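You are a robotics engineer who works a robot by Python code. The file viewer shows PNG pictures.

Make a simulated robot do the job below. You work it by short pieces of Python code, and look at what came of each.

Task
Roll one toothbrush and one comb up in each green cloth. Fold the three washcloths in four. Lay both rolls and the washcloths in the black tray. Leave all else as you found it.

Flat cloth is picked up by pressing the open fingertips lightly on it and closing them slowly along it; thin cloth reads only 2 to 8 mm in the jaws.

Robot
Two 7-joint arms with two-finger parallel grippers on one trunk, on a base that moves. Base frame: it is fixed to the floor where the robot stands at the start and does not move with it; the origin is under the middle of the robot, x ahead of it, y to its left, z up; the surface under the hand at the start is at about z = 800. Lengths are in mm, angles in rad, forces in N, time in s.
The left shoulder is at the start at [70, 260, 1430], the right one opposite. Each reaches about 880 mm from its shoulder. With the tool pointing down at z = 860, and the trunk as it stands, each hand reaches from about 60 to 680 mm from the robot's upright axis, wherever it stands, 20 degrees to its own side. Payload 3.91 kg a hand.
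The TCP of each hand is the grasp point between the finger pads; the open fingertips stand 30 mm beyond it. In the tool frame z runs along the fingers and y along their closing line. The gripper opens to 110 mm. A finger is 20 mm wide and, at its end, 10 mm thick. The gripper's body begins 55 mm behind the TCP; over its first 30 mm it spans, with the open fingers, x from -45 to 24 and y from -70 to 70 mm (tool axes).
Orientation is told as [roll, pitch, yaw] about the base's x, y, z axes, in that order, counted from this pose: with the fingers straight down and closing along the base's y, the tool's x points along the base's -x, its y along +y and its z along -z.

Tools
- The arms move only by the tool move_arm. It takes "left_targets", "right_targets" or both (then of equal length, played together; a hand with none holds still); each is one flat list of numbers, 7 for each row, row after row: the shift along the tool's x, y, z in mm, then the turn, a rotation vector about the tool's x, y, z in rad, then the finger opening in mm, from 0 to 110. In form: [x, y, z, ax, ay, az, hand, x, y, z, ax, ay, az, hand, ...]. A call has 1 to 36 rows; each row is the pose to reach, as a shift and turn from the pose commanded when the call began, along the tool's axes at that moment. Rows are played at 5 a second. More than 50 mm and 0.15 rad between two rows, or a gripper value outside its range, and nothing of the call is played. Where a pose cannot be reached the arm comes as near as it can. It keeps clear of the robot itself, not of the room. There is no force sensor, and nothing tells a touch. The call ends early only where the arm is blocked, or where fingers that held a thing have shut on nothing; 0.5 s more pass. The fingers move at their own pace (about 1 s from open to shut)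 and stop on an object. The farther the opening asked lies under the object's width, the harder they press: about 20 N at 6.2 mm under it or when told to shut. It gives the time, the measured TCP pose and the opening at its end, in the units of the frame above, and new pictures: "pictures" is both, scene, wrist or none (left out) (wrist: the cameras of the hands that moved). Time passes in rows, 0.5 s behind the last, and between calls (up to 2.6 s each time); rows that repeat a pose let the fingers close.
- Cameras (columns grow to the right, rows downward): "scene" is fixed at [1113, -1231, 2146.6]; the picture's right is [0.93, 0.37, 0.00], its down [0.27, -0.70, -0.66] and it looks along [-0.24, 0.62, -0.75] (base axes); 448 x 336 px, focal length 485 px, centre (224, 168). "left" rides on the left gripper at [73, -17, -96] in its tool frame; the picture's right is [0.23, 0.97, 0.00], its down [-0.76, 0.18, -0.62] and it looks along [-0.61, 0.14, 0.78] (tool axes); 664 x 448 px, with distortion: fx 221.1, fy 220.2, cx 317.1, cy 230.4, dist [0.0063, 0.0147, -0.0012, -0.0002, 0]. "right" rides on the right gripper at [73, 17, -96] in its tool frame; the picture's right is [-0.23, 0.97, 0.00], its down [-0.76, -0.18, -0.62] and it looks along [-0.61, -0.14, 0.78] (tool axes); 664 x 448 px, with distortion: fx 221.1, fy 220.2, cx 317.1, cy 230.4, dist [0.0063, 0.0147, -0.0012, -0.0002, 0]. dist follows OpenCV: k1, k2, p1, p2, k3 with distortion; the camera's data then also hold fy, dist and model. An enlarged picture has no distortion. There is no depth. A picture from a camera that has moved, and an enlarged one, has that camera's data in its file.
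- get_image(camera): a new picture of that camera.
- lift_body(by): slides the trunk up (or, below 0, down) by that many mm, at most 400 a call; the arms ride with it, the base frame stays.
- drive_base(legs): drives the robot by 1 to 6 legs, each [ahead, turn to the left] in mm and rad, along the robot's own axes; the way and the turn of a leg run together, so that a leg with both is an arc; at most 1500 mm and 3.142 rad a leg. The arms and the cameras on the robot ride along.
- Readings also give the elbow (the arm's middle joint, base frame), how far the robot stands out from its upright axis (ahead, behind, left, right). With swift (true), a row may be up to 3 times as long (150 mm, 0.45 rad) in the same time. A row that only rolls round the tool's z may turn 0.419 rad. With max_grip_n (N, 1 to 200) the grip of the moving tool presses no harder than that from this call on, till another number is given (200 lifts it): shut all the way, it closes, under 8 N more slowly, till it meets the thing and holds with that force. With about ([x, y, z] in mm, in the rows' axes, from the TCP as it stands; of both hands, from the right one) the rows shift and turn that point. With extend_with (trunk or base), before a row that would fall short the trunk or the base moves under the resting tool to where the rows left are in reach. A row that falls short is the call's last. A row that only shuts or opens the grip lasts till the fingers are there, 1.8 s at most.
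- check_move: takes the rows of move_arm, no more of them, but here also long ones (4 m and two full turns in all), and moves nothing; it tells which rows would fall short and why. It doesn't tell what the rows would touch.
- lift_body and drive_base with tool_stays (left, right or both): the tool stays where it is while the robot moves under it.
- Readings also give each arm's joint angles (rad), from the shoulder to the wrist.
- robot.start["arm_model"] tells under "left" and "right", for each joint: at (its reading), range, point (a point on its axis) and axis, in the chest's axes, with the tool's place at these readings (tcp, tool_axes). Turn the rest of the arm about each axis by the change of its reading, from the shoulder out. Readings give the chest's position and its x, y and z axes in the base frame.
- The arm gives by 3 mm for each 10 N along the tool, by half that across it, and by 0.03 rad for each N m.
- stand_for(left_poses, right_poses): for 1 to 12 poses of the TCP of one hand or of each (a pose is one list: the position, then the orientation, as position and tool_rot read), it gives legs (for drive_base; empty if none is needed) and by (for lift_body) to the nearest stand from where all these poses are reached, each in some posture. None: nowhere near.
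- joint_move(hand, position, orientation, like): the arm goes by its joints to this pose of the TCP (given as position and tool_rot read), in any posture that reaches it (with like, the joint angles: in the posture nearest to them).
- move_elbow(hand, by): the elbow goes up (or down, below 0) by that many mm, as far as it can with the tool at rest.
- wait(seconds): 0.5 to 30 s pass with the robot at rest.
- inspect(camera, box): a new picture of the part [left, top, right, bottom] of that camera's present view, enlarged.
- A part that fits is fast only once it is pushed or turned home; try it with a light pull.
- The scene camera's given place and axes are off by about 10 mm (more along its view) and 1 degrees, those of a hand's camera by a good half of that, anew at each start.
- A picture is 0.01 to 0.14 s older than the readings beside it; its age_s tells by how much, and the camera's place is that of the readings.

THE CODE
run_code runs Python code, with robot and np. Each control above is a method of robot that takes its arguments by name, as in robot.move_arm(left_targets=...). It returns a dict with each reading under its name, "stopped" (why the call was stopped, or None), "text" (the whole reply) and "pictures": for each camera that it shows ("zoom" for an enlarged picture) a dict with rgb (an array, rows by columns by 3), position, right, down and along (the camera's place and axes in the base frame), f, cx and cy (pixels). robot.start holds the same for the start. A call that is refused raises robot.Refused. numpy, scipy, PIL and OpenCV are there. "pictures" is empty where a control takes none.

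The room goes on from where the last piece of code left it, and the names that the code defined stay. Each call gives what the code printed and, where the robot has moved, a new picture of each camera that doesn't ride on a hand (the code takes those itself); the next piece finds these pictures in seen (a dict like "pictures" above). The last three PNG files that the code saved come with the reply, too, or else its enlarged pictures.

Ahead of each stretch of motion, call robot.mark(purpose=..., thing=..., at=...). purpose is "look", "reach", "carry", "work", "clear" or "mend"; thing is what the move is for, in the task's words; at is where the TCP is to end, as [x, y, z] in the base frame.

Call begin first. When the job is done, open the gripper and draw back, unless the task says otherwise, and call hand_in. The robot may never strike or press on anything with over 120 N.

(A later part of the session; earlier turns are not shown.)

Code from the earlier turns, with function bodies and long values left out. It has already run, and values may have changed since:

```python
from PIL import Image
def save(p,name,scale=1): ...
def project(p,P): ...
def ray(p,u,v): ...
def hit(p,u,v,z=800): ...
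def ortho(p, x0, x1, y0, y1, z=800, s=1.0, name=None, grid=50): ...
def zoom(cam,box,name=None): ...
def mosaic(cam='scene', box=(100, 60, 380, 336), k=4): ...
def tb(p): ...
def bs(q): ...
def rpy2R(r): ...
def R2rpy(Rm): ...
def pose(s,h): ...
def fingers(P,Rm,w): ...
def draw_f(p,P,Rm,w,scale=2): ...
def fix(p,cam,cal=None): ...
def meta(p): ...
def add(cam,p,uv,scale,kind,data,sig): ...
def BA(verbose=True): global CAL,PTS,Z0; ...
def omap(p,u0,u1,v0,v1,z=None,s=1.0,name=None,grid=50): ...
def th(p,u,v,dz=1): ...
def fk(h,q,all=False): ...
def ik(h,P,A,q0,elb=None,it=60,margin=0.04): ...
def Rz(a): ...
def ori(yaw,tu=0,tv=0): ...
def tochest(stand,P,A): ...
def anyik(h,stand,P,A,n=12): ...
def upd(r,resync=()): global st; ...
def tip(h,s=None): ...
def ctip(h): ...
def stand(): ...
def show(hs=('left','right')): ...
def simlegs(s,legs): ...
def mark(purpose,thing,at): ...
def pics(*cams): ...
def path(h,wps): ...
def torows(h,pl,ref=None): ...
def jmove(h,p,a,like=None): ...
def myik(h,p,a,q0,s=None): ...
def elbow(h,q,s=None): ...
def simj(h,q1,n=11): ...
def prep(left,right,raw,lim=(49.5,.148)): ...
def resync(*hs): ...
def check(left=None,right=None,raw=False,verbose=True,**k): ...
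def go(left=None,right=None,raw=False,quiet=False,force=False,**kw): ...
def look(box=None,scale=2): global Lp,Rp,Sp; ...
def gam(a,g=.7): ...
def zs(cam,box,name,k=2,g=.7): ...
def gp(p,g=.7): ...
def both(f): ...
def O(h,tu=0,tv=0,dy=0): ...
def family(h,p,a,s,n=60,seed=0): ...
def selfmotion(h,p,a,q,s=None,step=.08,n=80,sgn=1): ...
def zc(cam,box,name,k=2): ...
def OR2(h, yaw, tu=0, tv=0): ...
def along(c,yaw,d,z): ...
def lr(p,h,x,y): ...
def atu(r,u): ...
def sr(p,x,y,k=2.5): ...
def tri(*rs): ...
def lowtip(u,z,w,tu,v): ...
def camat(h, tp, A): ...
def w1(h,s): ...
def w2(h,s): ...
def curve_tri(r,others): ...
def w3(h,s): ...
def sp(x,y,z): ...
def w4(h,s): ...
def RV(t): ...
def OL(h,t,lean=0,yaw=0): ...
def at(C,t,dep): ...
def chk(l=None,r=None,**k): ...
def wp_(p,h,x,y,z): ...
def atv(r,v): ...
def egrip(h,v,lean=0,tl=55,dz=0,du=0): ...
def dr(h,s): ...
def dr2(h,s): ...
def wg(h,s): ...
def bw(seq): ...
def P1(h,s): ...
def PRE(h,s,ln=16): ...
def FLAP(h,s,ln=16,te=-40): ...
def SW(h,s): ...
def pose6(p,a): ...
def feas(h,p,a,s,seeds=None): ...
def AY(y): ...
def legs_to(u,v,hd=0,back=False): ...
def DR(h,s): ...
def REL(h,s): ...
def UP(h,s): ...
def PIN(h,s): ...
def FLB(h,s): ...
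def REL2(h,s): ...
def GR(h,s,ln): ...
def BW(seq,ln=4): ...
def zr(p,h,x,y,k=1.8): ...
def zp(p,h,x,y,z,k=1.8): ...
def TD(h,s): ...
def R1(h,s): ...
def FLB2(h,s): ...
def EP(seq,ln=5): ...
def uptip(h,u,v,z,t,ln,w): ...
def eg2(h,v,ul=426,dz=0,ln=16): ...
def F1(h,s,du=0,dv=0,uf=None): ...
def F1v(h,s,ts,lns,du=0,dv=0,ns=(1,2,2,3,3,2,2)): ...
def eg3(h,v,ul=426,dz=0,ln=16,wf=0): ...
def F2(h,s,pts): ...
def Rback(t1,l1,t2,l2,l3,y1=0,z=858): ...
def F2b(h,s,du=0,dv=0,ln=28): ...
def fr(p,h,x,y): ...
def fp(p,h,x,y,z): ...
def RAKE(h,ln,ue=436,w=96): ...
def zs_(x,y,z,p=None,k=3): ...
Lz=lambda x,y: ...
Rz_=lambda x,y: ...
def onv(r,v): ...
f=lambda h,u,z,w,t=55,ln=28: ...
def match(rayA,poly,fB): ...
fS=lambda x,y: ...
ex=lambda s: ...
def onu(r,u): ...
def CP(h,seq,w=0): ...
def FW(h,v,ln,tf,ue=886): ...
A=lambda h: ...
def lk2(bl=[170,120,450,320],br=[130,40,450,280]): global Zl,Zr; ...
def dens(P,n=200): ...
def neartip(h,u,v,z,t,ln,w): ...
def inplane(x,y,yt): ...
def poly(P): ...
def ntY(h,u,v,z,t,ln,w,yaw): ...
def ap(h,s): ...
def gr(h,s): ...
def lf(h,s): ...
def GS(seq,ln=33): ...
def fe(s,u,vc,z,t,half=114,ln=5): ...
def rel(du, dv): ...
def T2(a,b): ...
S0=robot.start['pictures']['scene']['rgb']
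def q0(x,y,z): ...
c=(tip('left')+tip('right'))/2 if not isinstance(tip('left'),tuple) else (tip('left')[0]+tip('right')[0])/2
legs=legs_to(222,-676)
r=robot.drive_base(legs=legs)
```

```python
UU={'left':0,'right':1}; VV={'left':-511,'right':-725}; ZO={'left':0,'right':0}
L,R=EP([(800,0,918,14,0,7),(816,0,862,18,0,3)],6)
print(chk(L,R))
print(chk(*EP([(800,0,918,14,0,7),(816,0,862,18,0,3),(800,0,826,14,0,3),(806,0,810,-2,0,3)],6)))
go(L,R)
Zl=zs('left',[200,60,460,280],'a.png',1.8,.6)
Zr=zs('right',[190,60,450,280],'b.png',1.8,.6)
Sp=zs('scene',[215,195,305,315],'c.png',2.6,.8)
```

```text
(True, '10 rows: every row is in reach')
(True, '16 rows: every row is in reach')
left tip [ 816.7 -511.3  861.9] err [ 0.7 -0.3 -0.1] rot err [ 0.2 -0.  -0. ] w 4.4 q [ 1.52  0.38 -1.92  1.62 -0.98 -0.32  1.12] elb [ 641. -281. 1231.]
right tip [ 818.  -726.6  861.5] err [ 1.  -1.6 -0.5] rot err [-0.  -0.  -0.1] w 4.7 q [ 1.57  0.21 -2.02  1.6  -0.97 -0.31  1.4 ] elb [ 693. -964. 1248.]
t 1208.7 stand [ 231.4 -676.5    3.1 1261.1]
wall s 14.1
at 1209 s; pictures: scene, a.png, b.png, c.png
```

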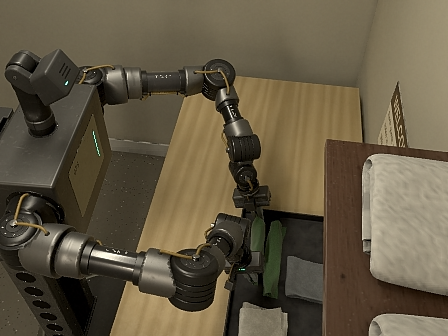

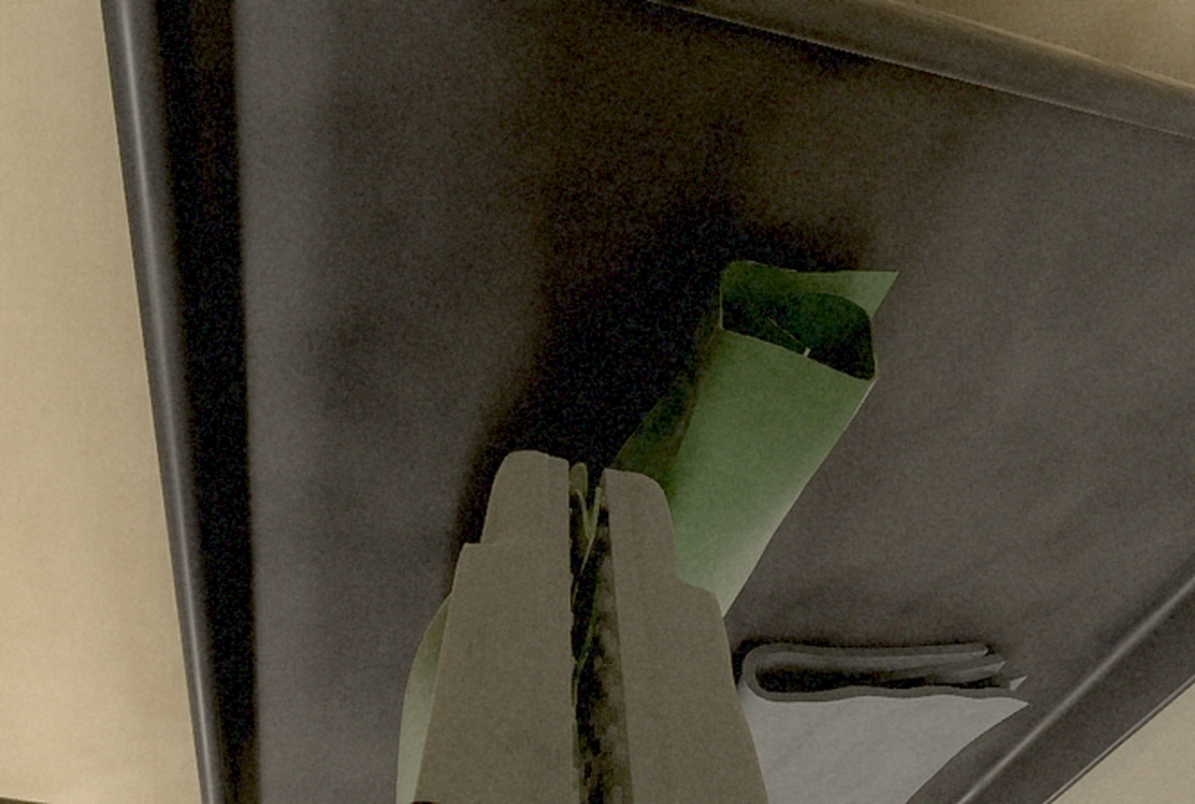

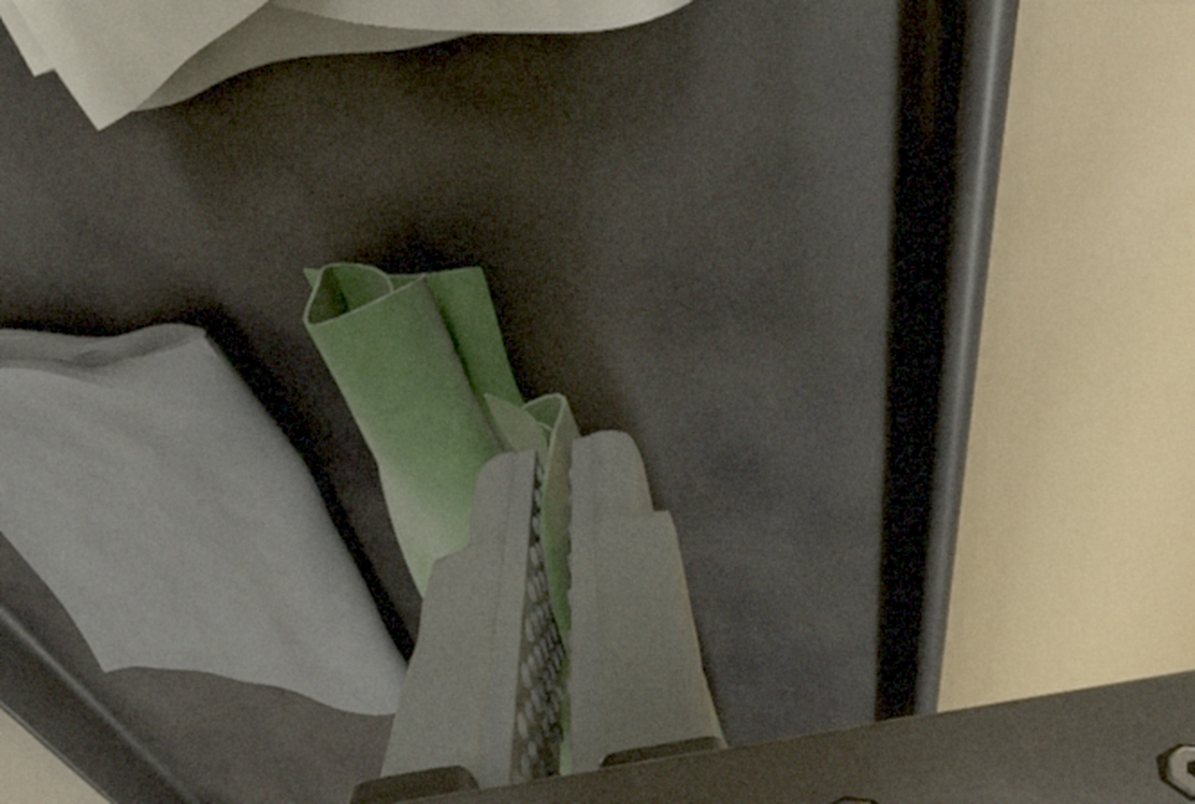

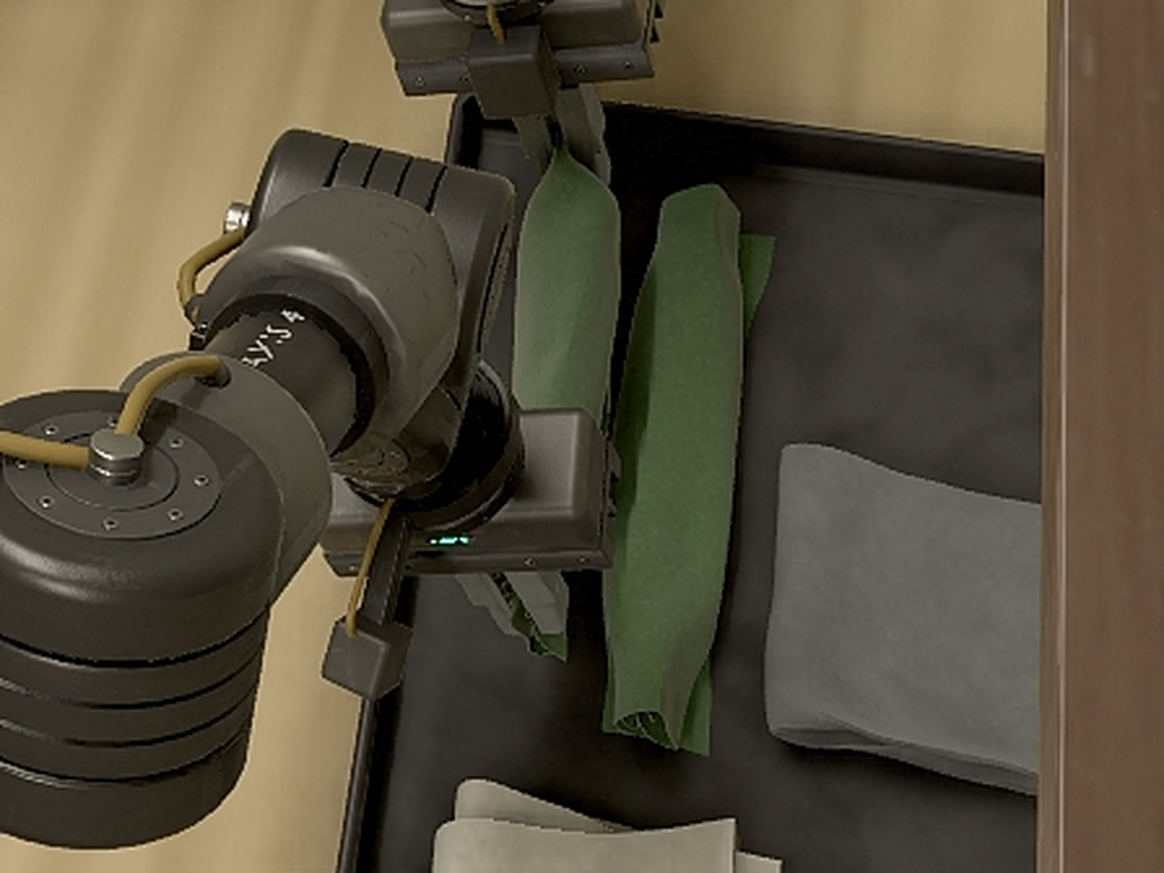

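```python
go(*EP([(818,0,850,18,0,1),(799,0,824,15,0,4)],6))
Zl=zs('left',[200,60,460,280],'a.png',1.8,.6)
Zr=zs('right',[190,60,450,280],'b.png',1.8,.6)
Sp=zs('scene',[215,195,305,315],'c.png',2.6,.8)
```

```text
left tip [ 800.1 -511.2  824.2] err [ 1.1 -0.2  0.2] rot err [ 0.   0.  -0.2] w 4.4 q [ 1.46  0.37 -1.95  1.58 -0.94 -0.3   1.1 ] elb [ 640. -285. 1208.]
right tip [ 800.5 -725.9  823.7] err [ 0.5 -0.9 -0.3] rot err [-0.1 -0.2 -0.2] w 4.7 q [ 1.5   0.2  -2.04  1.57 -0.94 -0.31  1.38] elb [ 692. -960. 1220.]
t 1210.2 stand [ 231.1 -676.2    3.1 1260.5]
wall s 5.4
at 1210 s; pictures: scene, a.png, b.png, c.png
```

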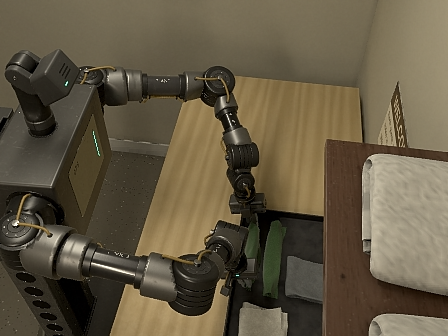

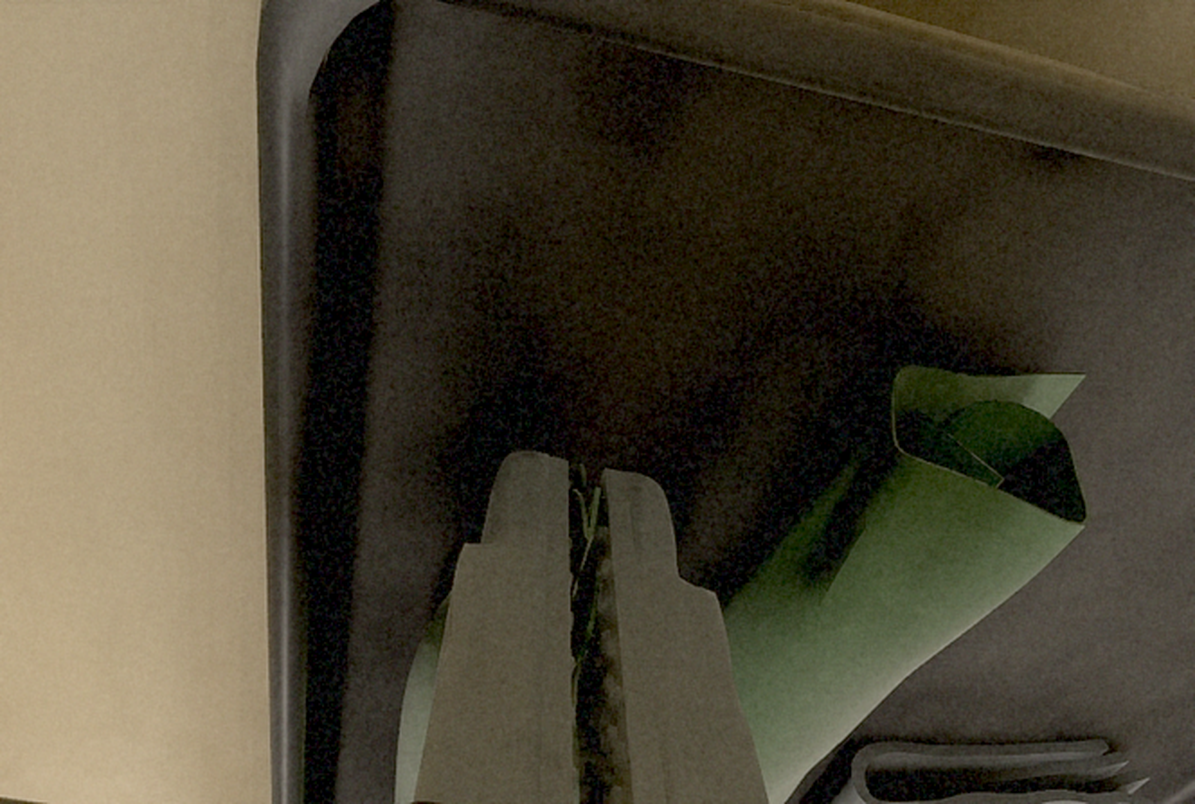

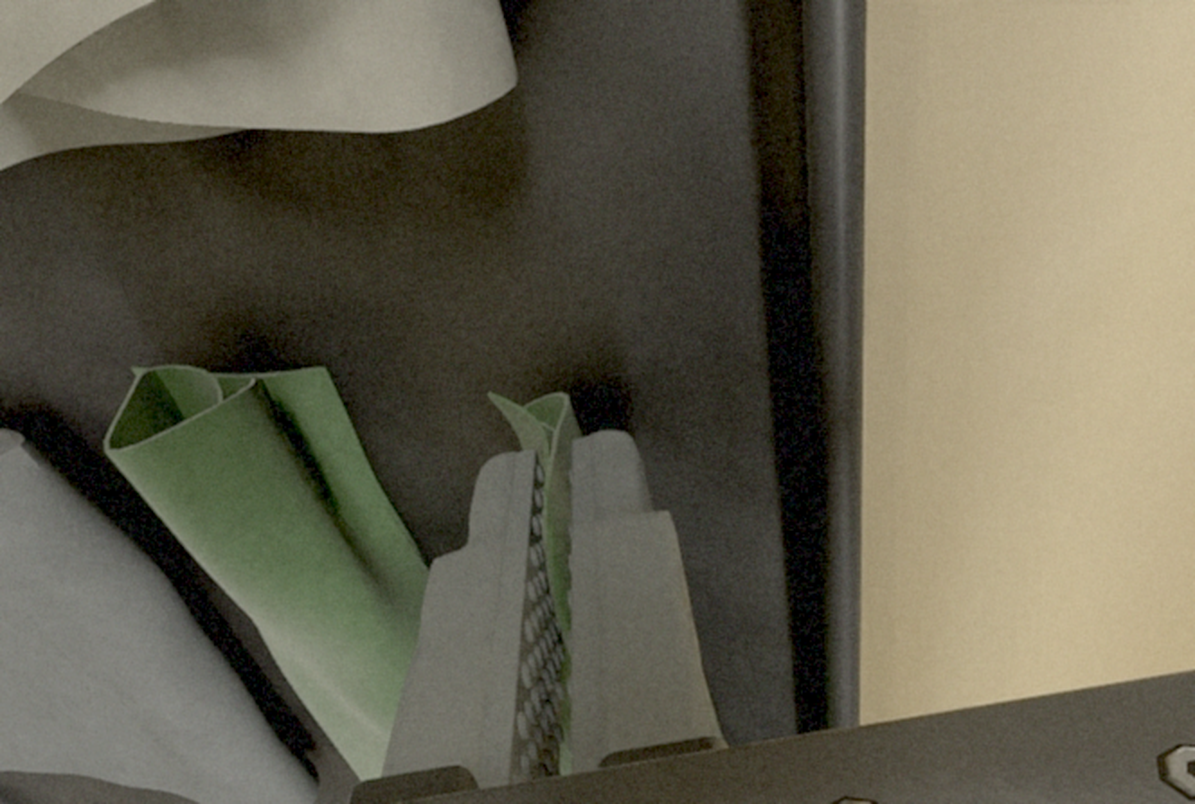

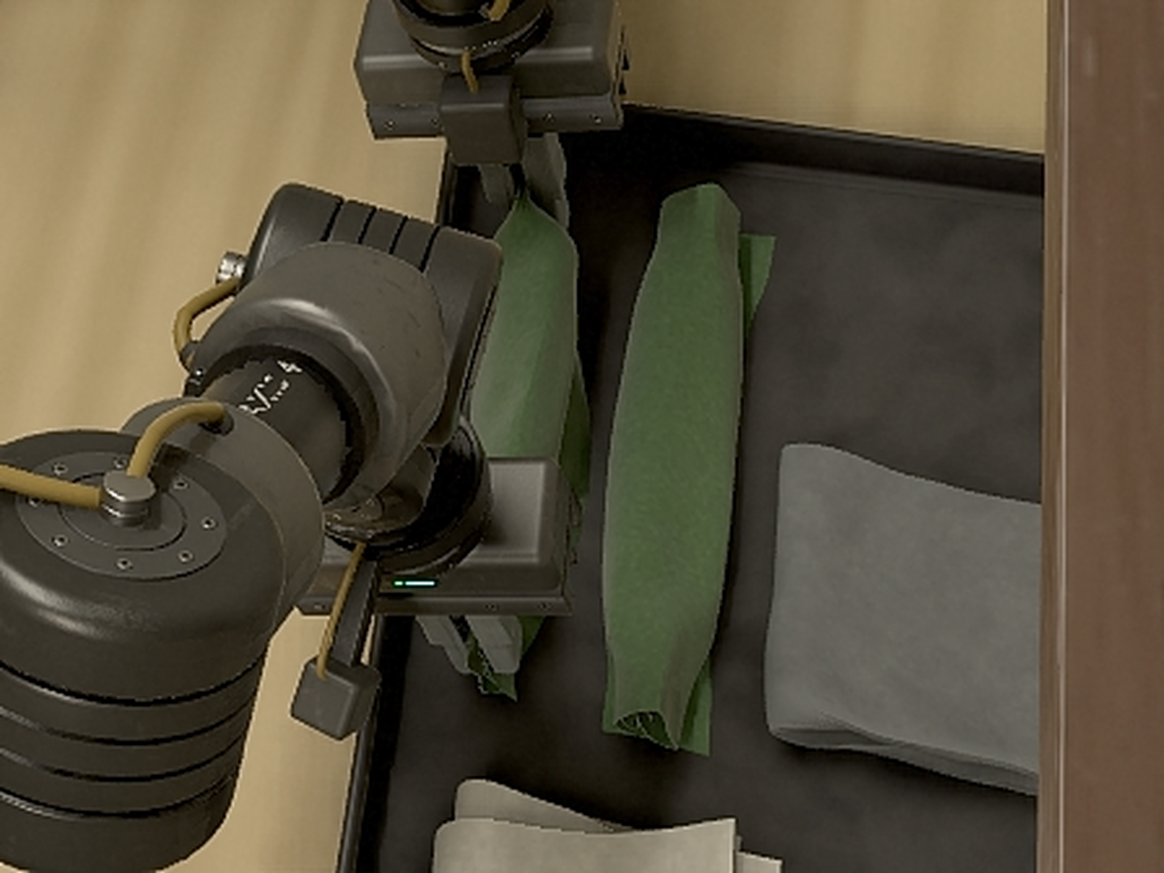

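```python
seq=[(808,0,817,-2,0,3),(810,0,811,-7,0,2)]
print(chk(*EP(seq+[(810,0,811.5,-7,36,4),(810,0,852,-3,40,3),(770,0,930,6,60,3)],6)))
go(*EP(seq,6))
mark('clear','green roll 1',(770,-618,960))
go(*EP([(810,0,811.5,-7,36,4),(810,0,852,-3,40,3),(770,0,930,6,60,3)],6))
Zl=zs('left',[230,50,490,290],'a.png',1.8,.6)
Zr=zs('right',[160,50,420,290],'b.png',1.8,.6)
Sp=zs('scene',[215,195,305,315],'c.png',2.6,.8)
```

```text
(True, '15 rows: every row is in reach')
left tip [ 810.8 -511.9  812.5] err [ 0.8 -0.9  1.5] rot err [-0.1  0.1 -0.2] w 4.4 q [ 1.44  0.14 -2.    0.98 -1.13  0.29  0.85] elb [ 658. -368. 1200.]
right tip [ 811.9 -726.4  812.7] err [ 0.9 -1.4  1.7] rot err [ 0.2 -0.2 -0.3] w 4.7 q [ 1.46  0.07 -2.04  1.04 -1.06  0.3   1.1 ] elb [ 690. -910. 1206.]
t 1211.8 stand [ 230.4 -676.4    3.1 1260.5]
wall s 7.9
left tip [ 770.3 -511.1  930.3] err [ 0.3 -0.1  0.3] rot err [ 0.1 -0.3 -0.1] w 60.1 q [ 1.65  0.39 -1.84  1.71 -1.19 -0.03  1.25] elb [ 640. -275. 1281.]
right tip [ 771.5 -726.6  930.8] err [ 0.5 -1.6  0.8] rot err [-0.1 -0.4 -0.2] w 59.5 q [ 1.7   0.24 -1.92  1.7  -1.13 -0.02  1.51] elb [ 691. -975. 1297.]
t 1215.2 stand [ 230.7 -676.5    3.1 1260.5]
wall s 16.6
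at 1215 s; pictures: scene, a.png, b.png, c.png
```

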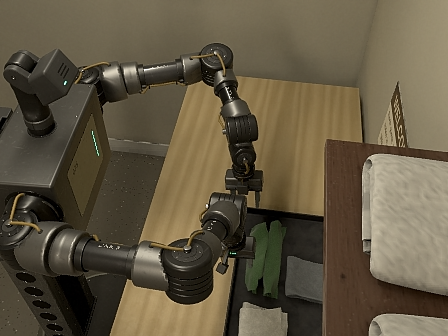

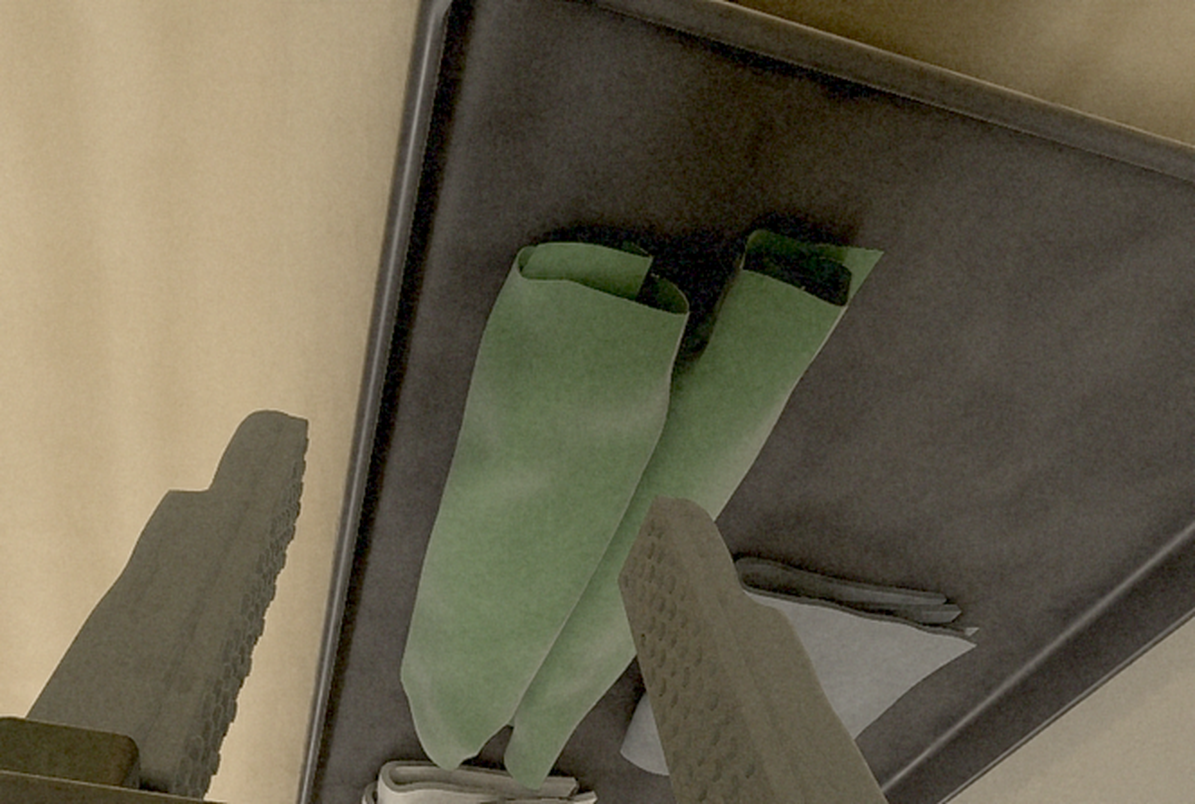

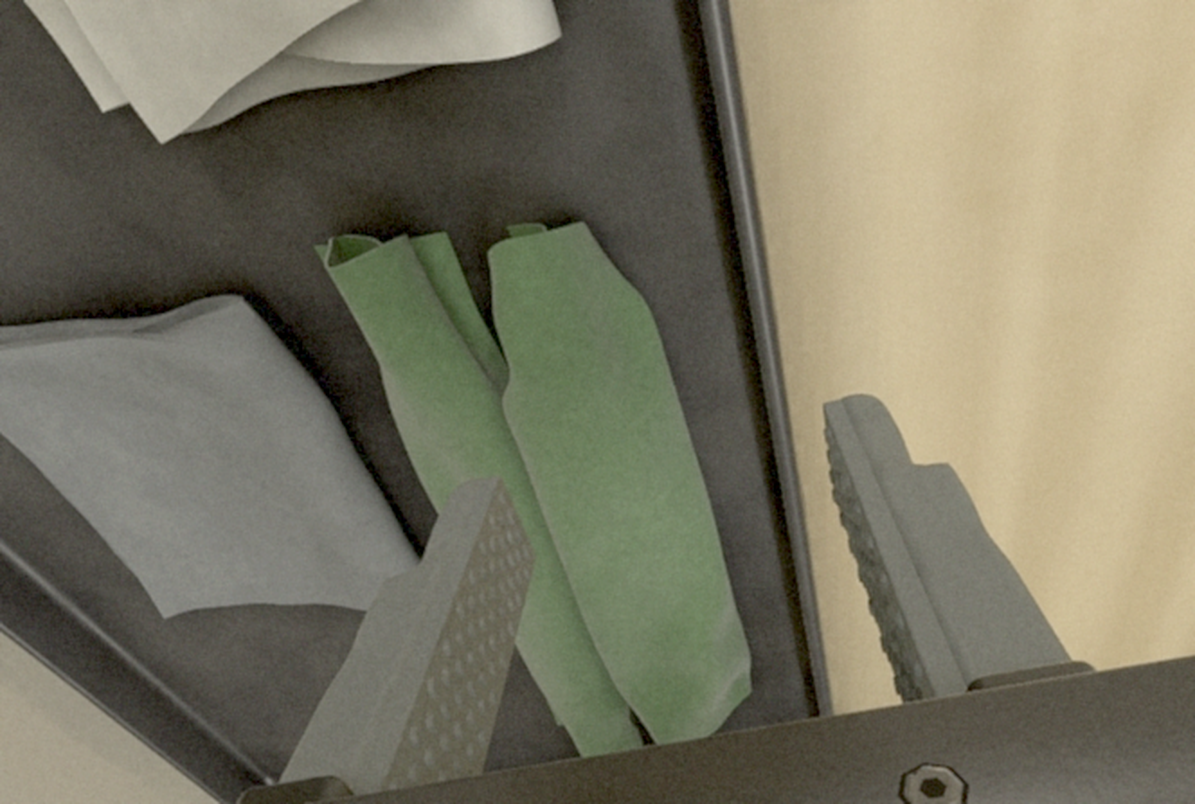

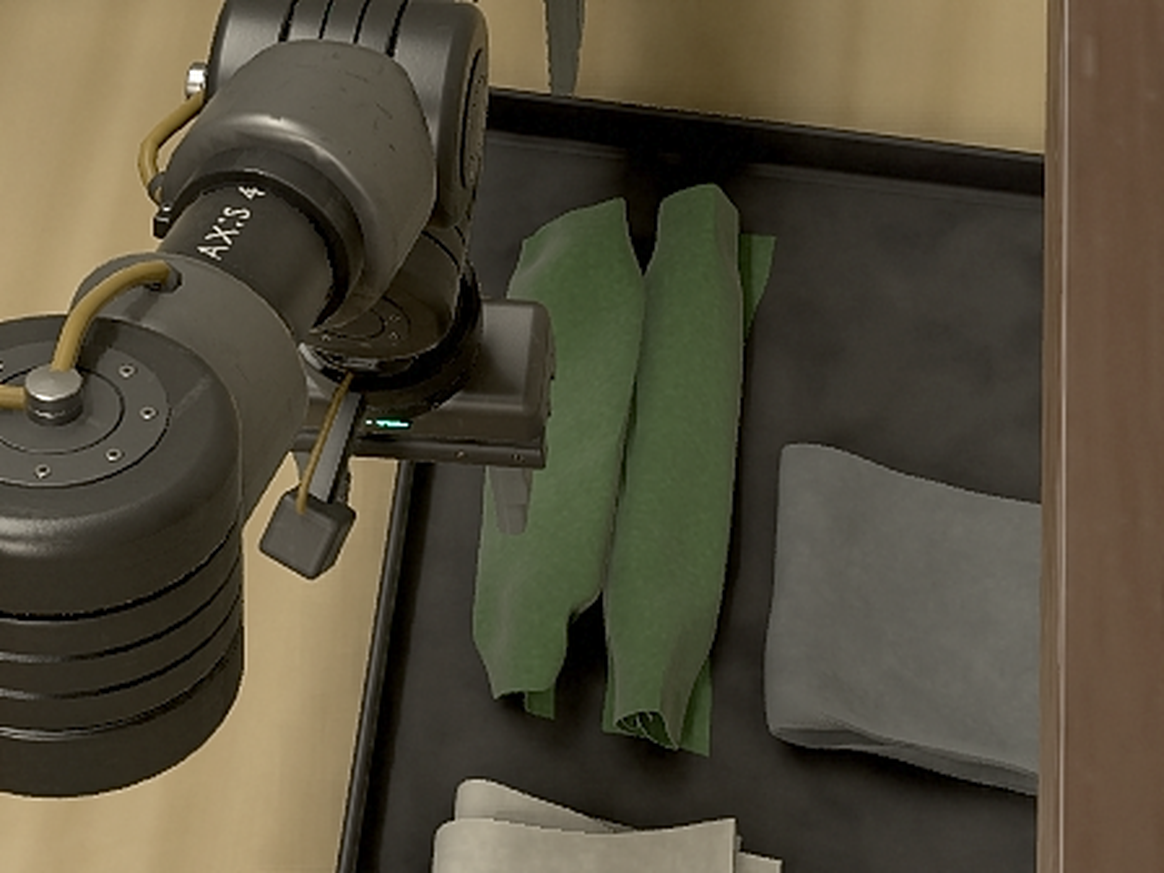

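```python
for p in [(474,620),(483,490),(600,590),(632,380),(642,270),(520,240),(625,200),(495,695),(553,715)]:
    print(p, zp(Sp,'scene',p[0],p[1],815,2.6))
Lp,Rp,Sc=pics('left','right','scene')
Image.fromarray(gam(Lp['rgb'],.6)).resize((1328,896),Image.LANCZOS).save('a.png')
Image.fromarray(gam(Rp['rgb'],.6)).resize((1328,896),Image.LANCZOS).save('b.png')
Image.fromarray(gam(Sc['rgb'],.6)).resize((1344,1008),Image.LANCZOS).save('c.png')
```

```text
(474, 620) [ 793.5 -708.5  815. ]
(483, 490) [ 790.3 -645.7  815. ]
(600, 590) [ 844.8 -686.6  815. ]
(632, 380) [ 849.5 -580.3  815. ]
(642, 270) [ 849.1 -521.1  815. ]
(520, 240) [ 792.4 -512.9  815. ]
(625, 200) [ 838.1 -483.4  815. ]
(495, 695) [ 806.1 -741.7  815. ]
(553, 715) [ 830.8 -747.2  815. ]
at 1215 s; pictures: a.png, b.png, c.png
```

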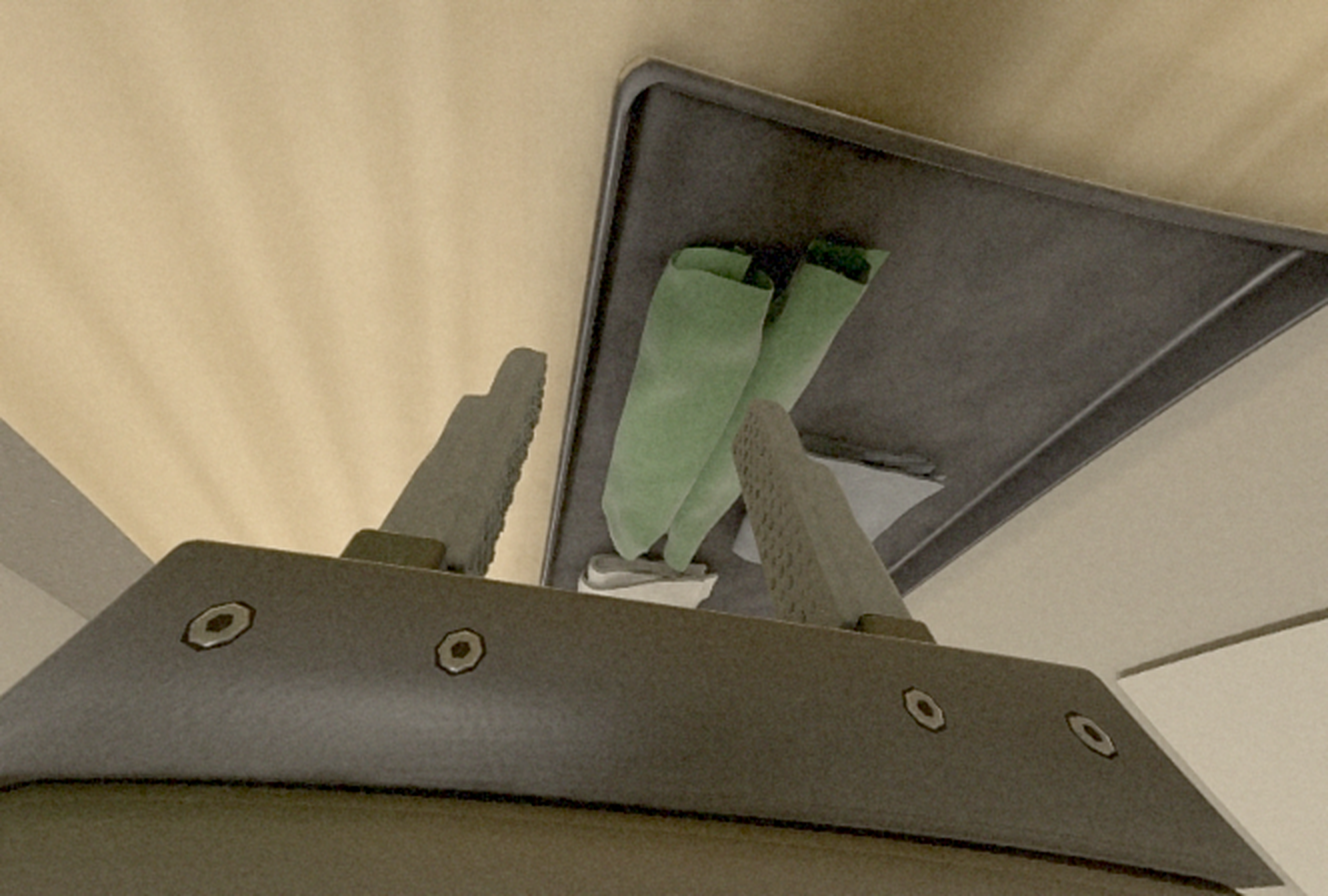

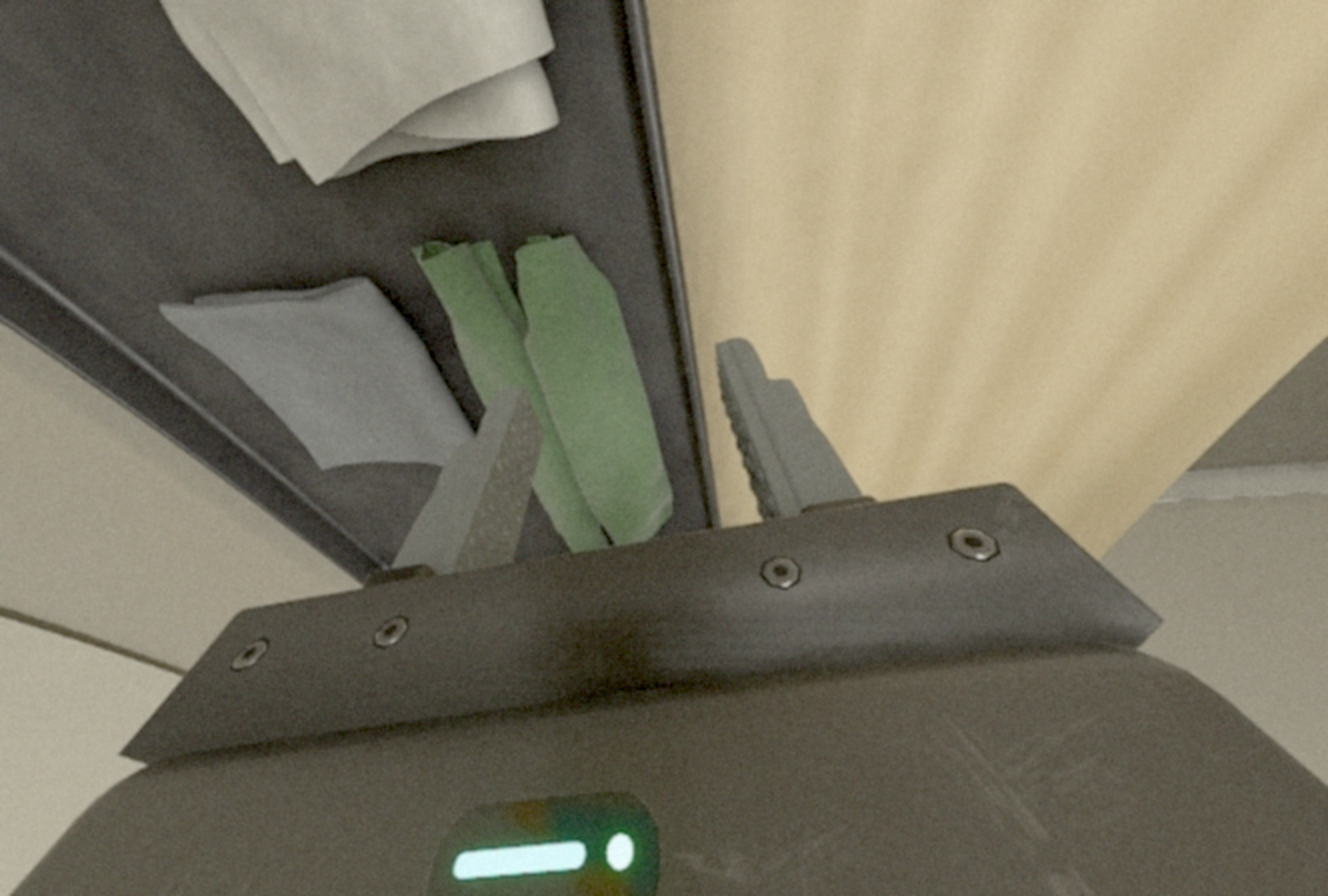

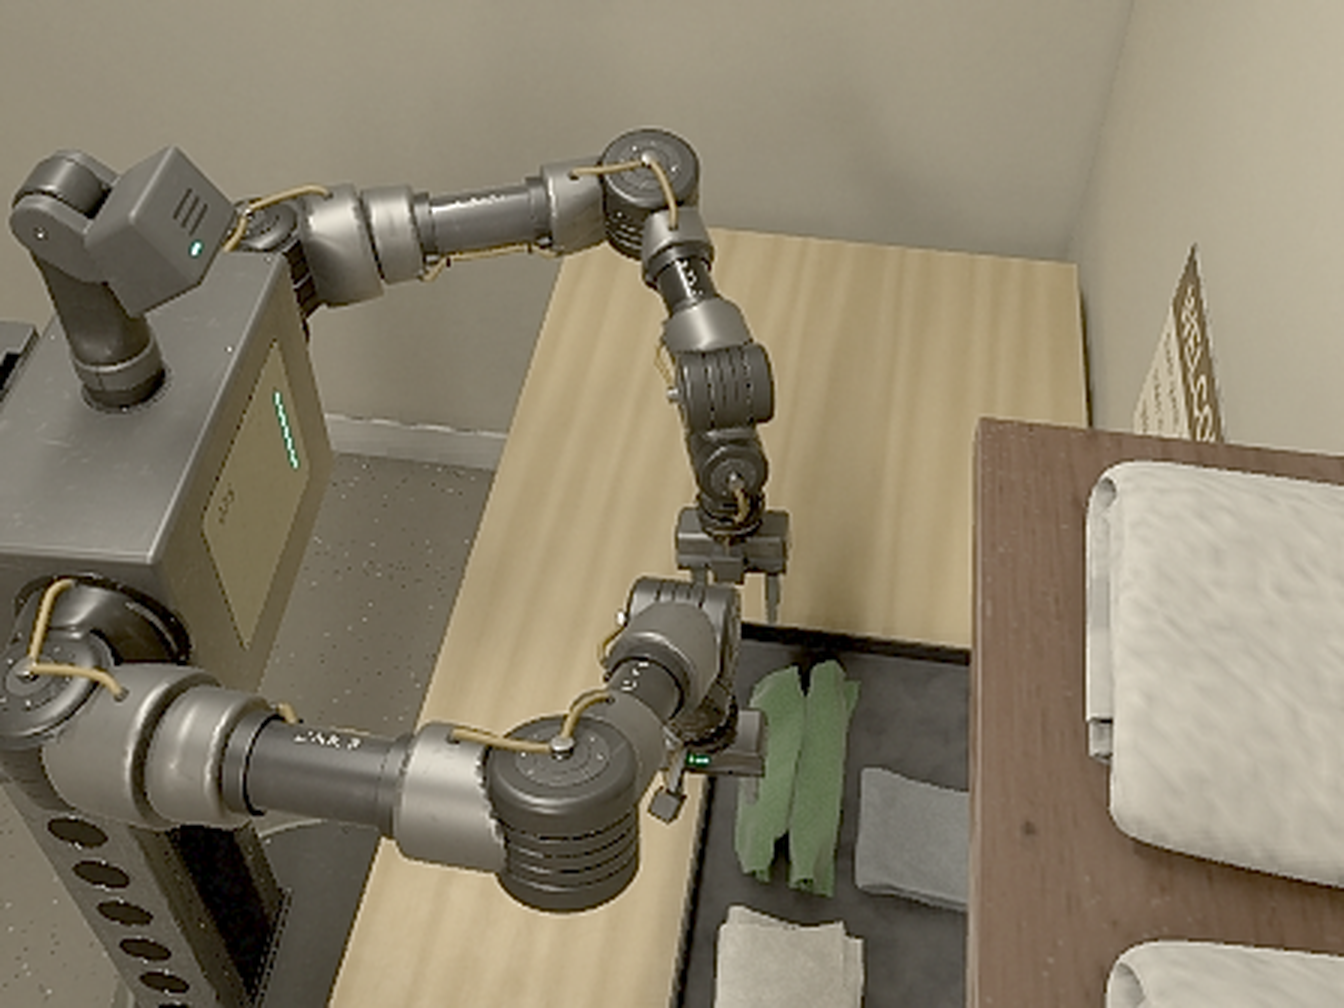

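```python
mark('clear','black tray',(570,-660,1000))
L=[((575,-490,975),OL('left',8,8),80,6)]
R=[((575,-830,975),OL('right',8,8),80,6)]
print(chk(L,R))
go(L,R)
Lp,Rp,Sc=pics('left','right','scene')
Image.fromarray(gam(Lp['rgb'],.6)).resize((1328,896),Image.LANCZOS).save('a.png')
Image.fromarray(gam(Rp['rgb'],.6)).resize((1328,896),Image.LANCZOS).save('b.png')
Sp=zs('scene',[210,200,335,336],'c.png',2.6,.7)
```

```text
(False, '6 rows: left hand would fall short: row 6 (row 6: joint 3, 4 at its end (1 is at the shoulder); short by 9.0 mm and 0.0 rad; the last pose is in reach with the trunk moved by 50.0 mm; with extend_with the robot looks for a place from which the rows are in reach)\nright hand would fall short: row 6 (row 6: joint 4 at its end (1 is at the shoulder); short by 35.0 mm and 0.0 rad; the last pose is in reach with the trunk moved by 100.0 mm; with extend_with the robot looks for a place from which the rows are in reach)')
6 rows: left hand would fall short: row 6 (row 6: joint 3, 4 at its end (1 is at the shoulder); short by 9.0 mm and 0.0 rad; the last pose is in reach with the trunk moved by 50.0 mm; with extend_with the robot looks for a place from which the rows are in reach)
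right hand would fall short: row 6 (row 6: joint 4 at its end (1 is at the shoulder); short by 35.0 mm and 0.0 rad; the last pose is in reach with the trunk moved by 100.0 mm; with extend_with the robot looks for a place from which the rows are in reach)
Traceback (most recent call last):
  File "code511", line 5, in <module>
    go(L,R)
    ~~^^^^^
  File "code25", line 16, in go
    check(pls.get('left'),pls.get('right'),True); raise RuntimeError('not in reach, nothing moved')
                                                  ^^^^^^^^^^^^^^^^^^^^^^^^^^^^^^^^^^^^^^^^^^^^^^^^^
RuntimeError: not in reach, nothing moved
at 1215 s; pictures: scene
```

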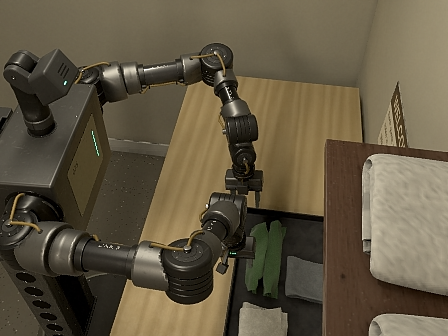

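```python
L=[((600,-510,940),OL('left',0,8),80,5)]
R=[((600,-790,940),OL('right',0,8),80,5)]
ok,t=chk(L,R); print(ok,t)
if ok:
    go(L,R)
    Lp,Rp,Sc=pics('left','right','scene')
    Image.fromarray(gam(Lp['rgb'],.6)).resize((1328,896),Image.LANCZOS).save('a.png')
    Image.fromarray(gam(Rp['rgb'],.6)).resize((1328,896),Image.LANCZOS).save('b.png')
    Sp=zs('scene',[210,200,335,336],'c.png',2.6,.7)
```

```text
True 5 rows: every row is in reach
left tip [ 600.7 -510.4  939.8] err [ 0.7 -0.4 -0.2] rot err [ 0.3 -0.  -0.2] w 79.8 q [ 1.65  0.49 -1.81  2.32 -1.24 -0.11  1.74] elb [ 625. -242. 1282.]
right tip [ 601. -791.  940.] err [ 1. -1. -0.] rot err [ 0.1 -0.2  0.1] w 79.8 q [ 1.7   0.43 -1.89  2.38 -1.17 -0.16  1.95] elb [  676. -1043.  1299.]
t 1216.6 stand [ 231.  -677.     3.1 1262.2]
wall s 3.7
at 1217 s; pictures: scene, a.png, b.png, c.png
```

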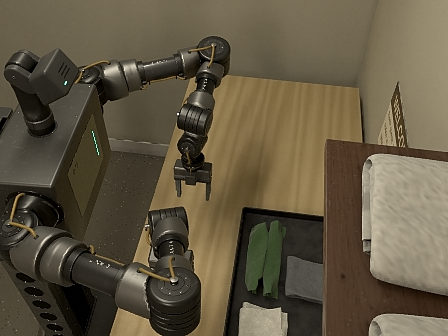

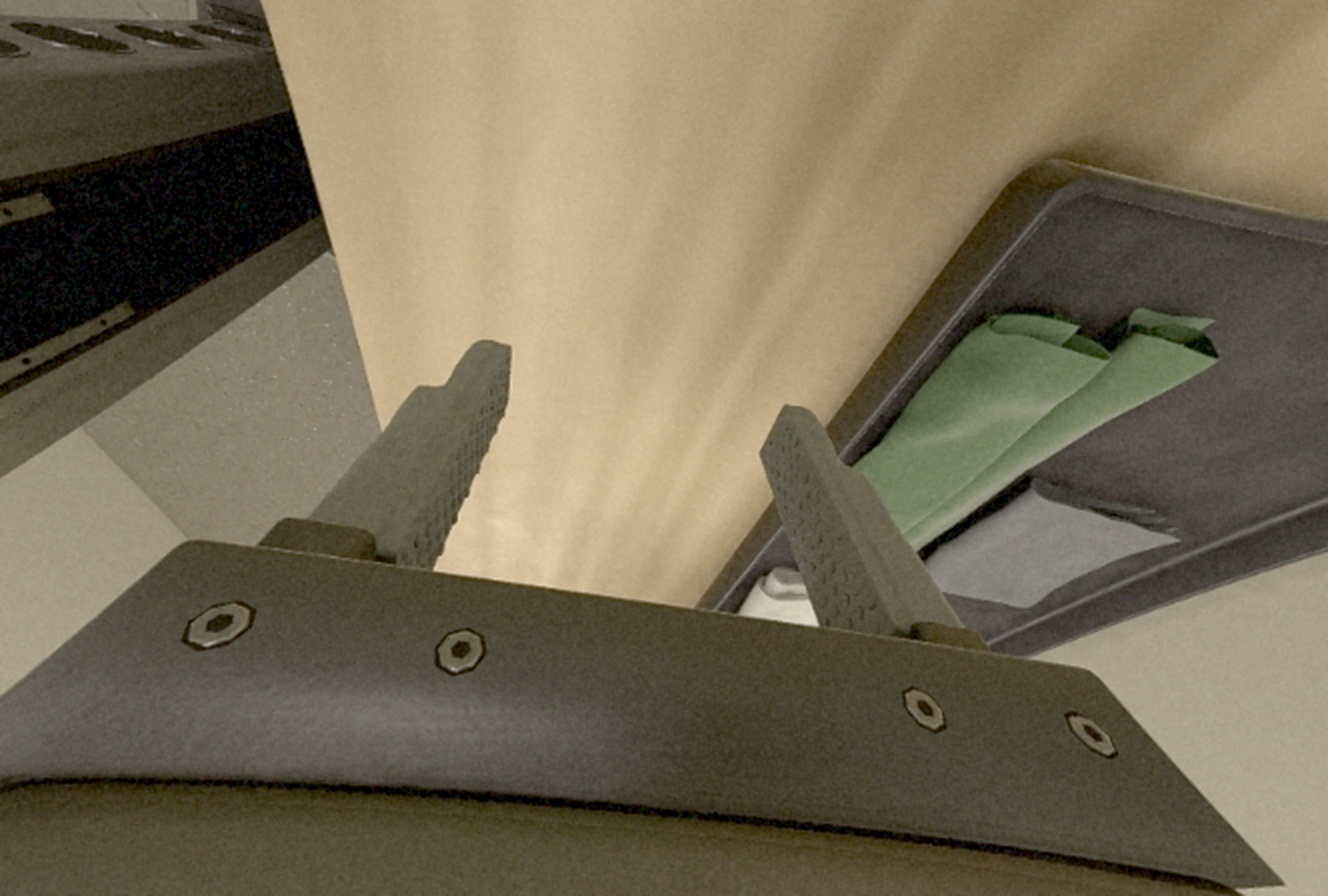

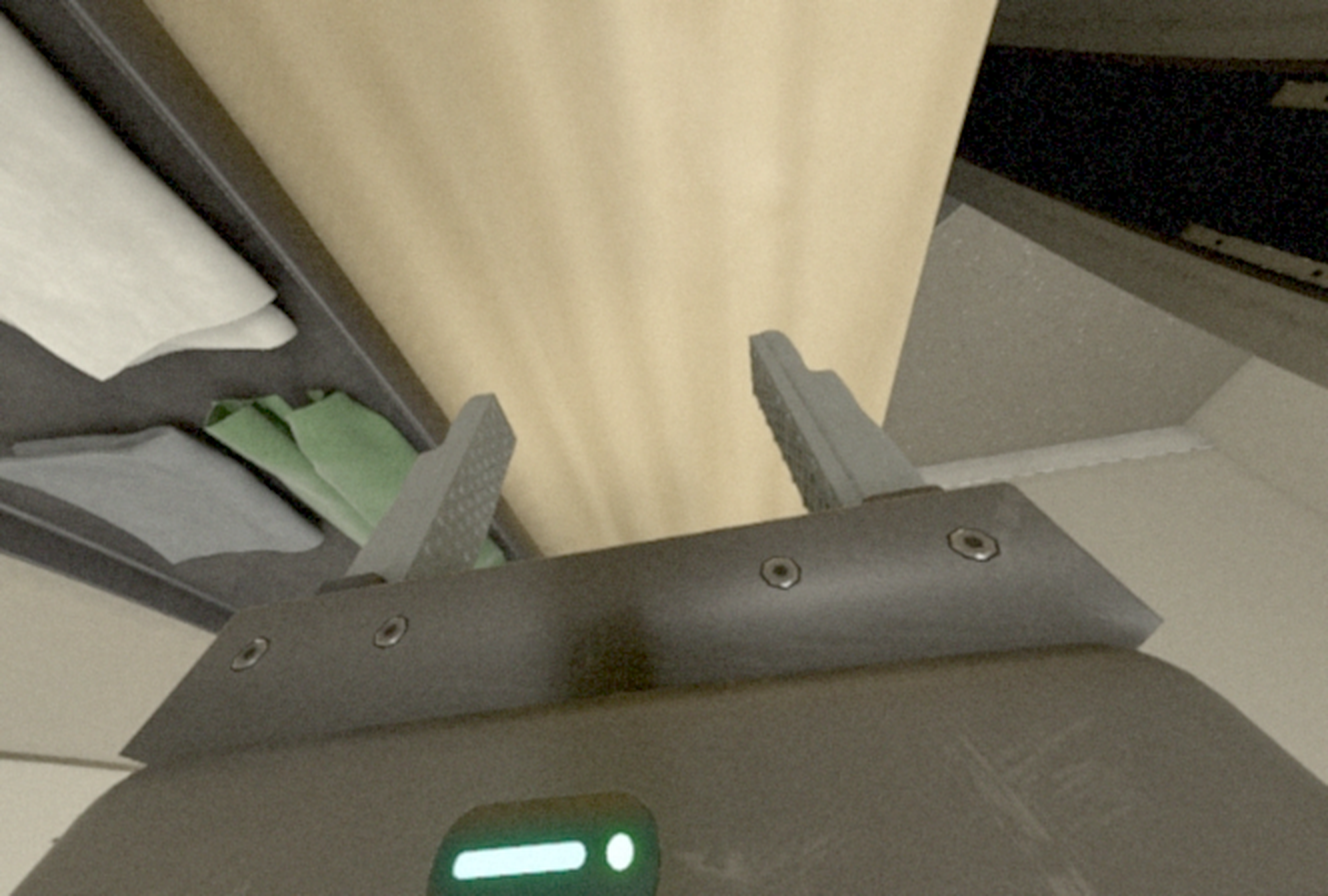

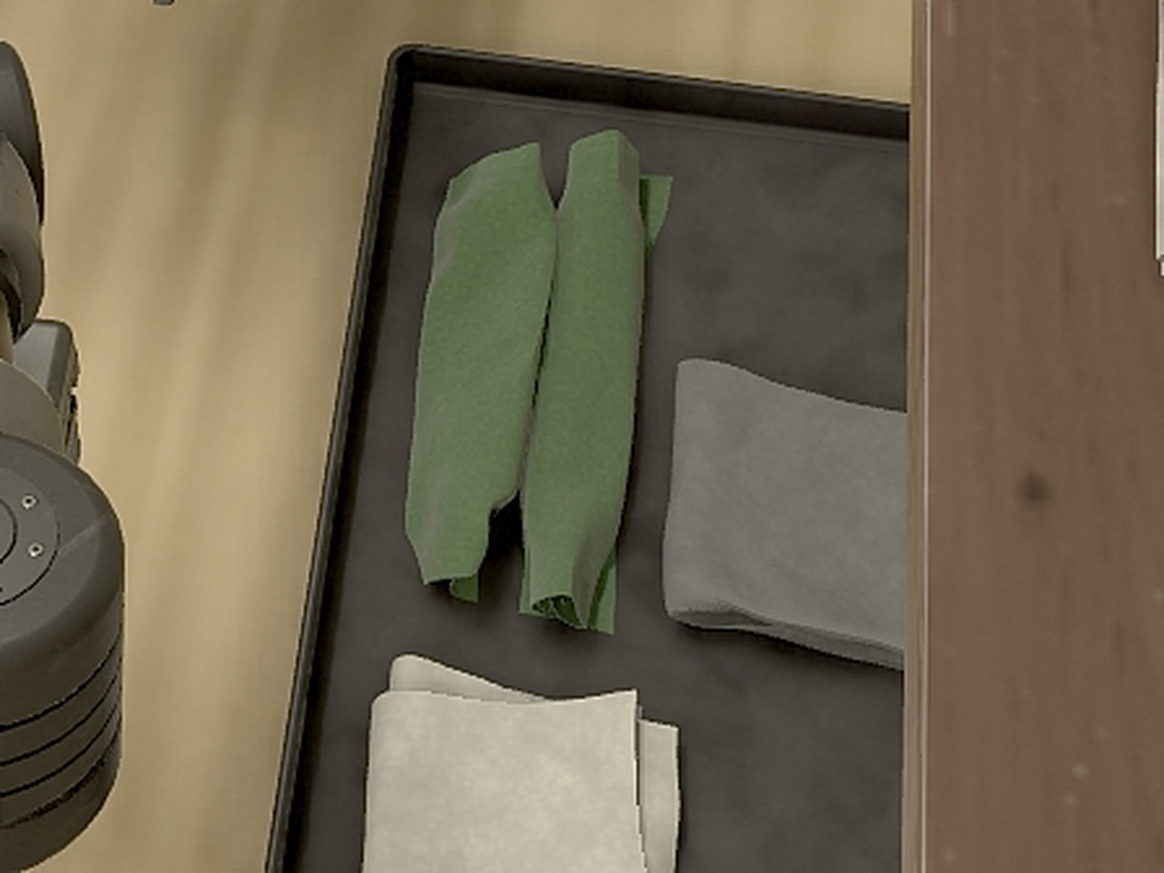

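```python
Zs=zs('scene',[240,275,290,312],'a.png',2.4,.5)
Zf=zs('scene',[40,130,190,336],'b.png',2.4,.5)
Sc=pics('scene')
Sc=Sc[0] if isinstance(Sc,(list,tuple)) else Sc
a=np.concatenate([gam(S0[150:336,200:448],.7),gam(Sc['rgb'][150:336,200:448],.7)],1)
Image.fromarray(a).resize((a.shape[1]*3,a.shape[0]*3),Image.LANCZOS).save('c.png')
```

```text
at 1217 s; pictures: a.png, b.png, c.png
```

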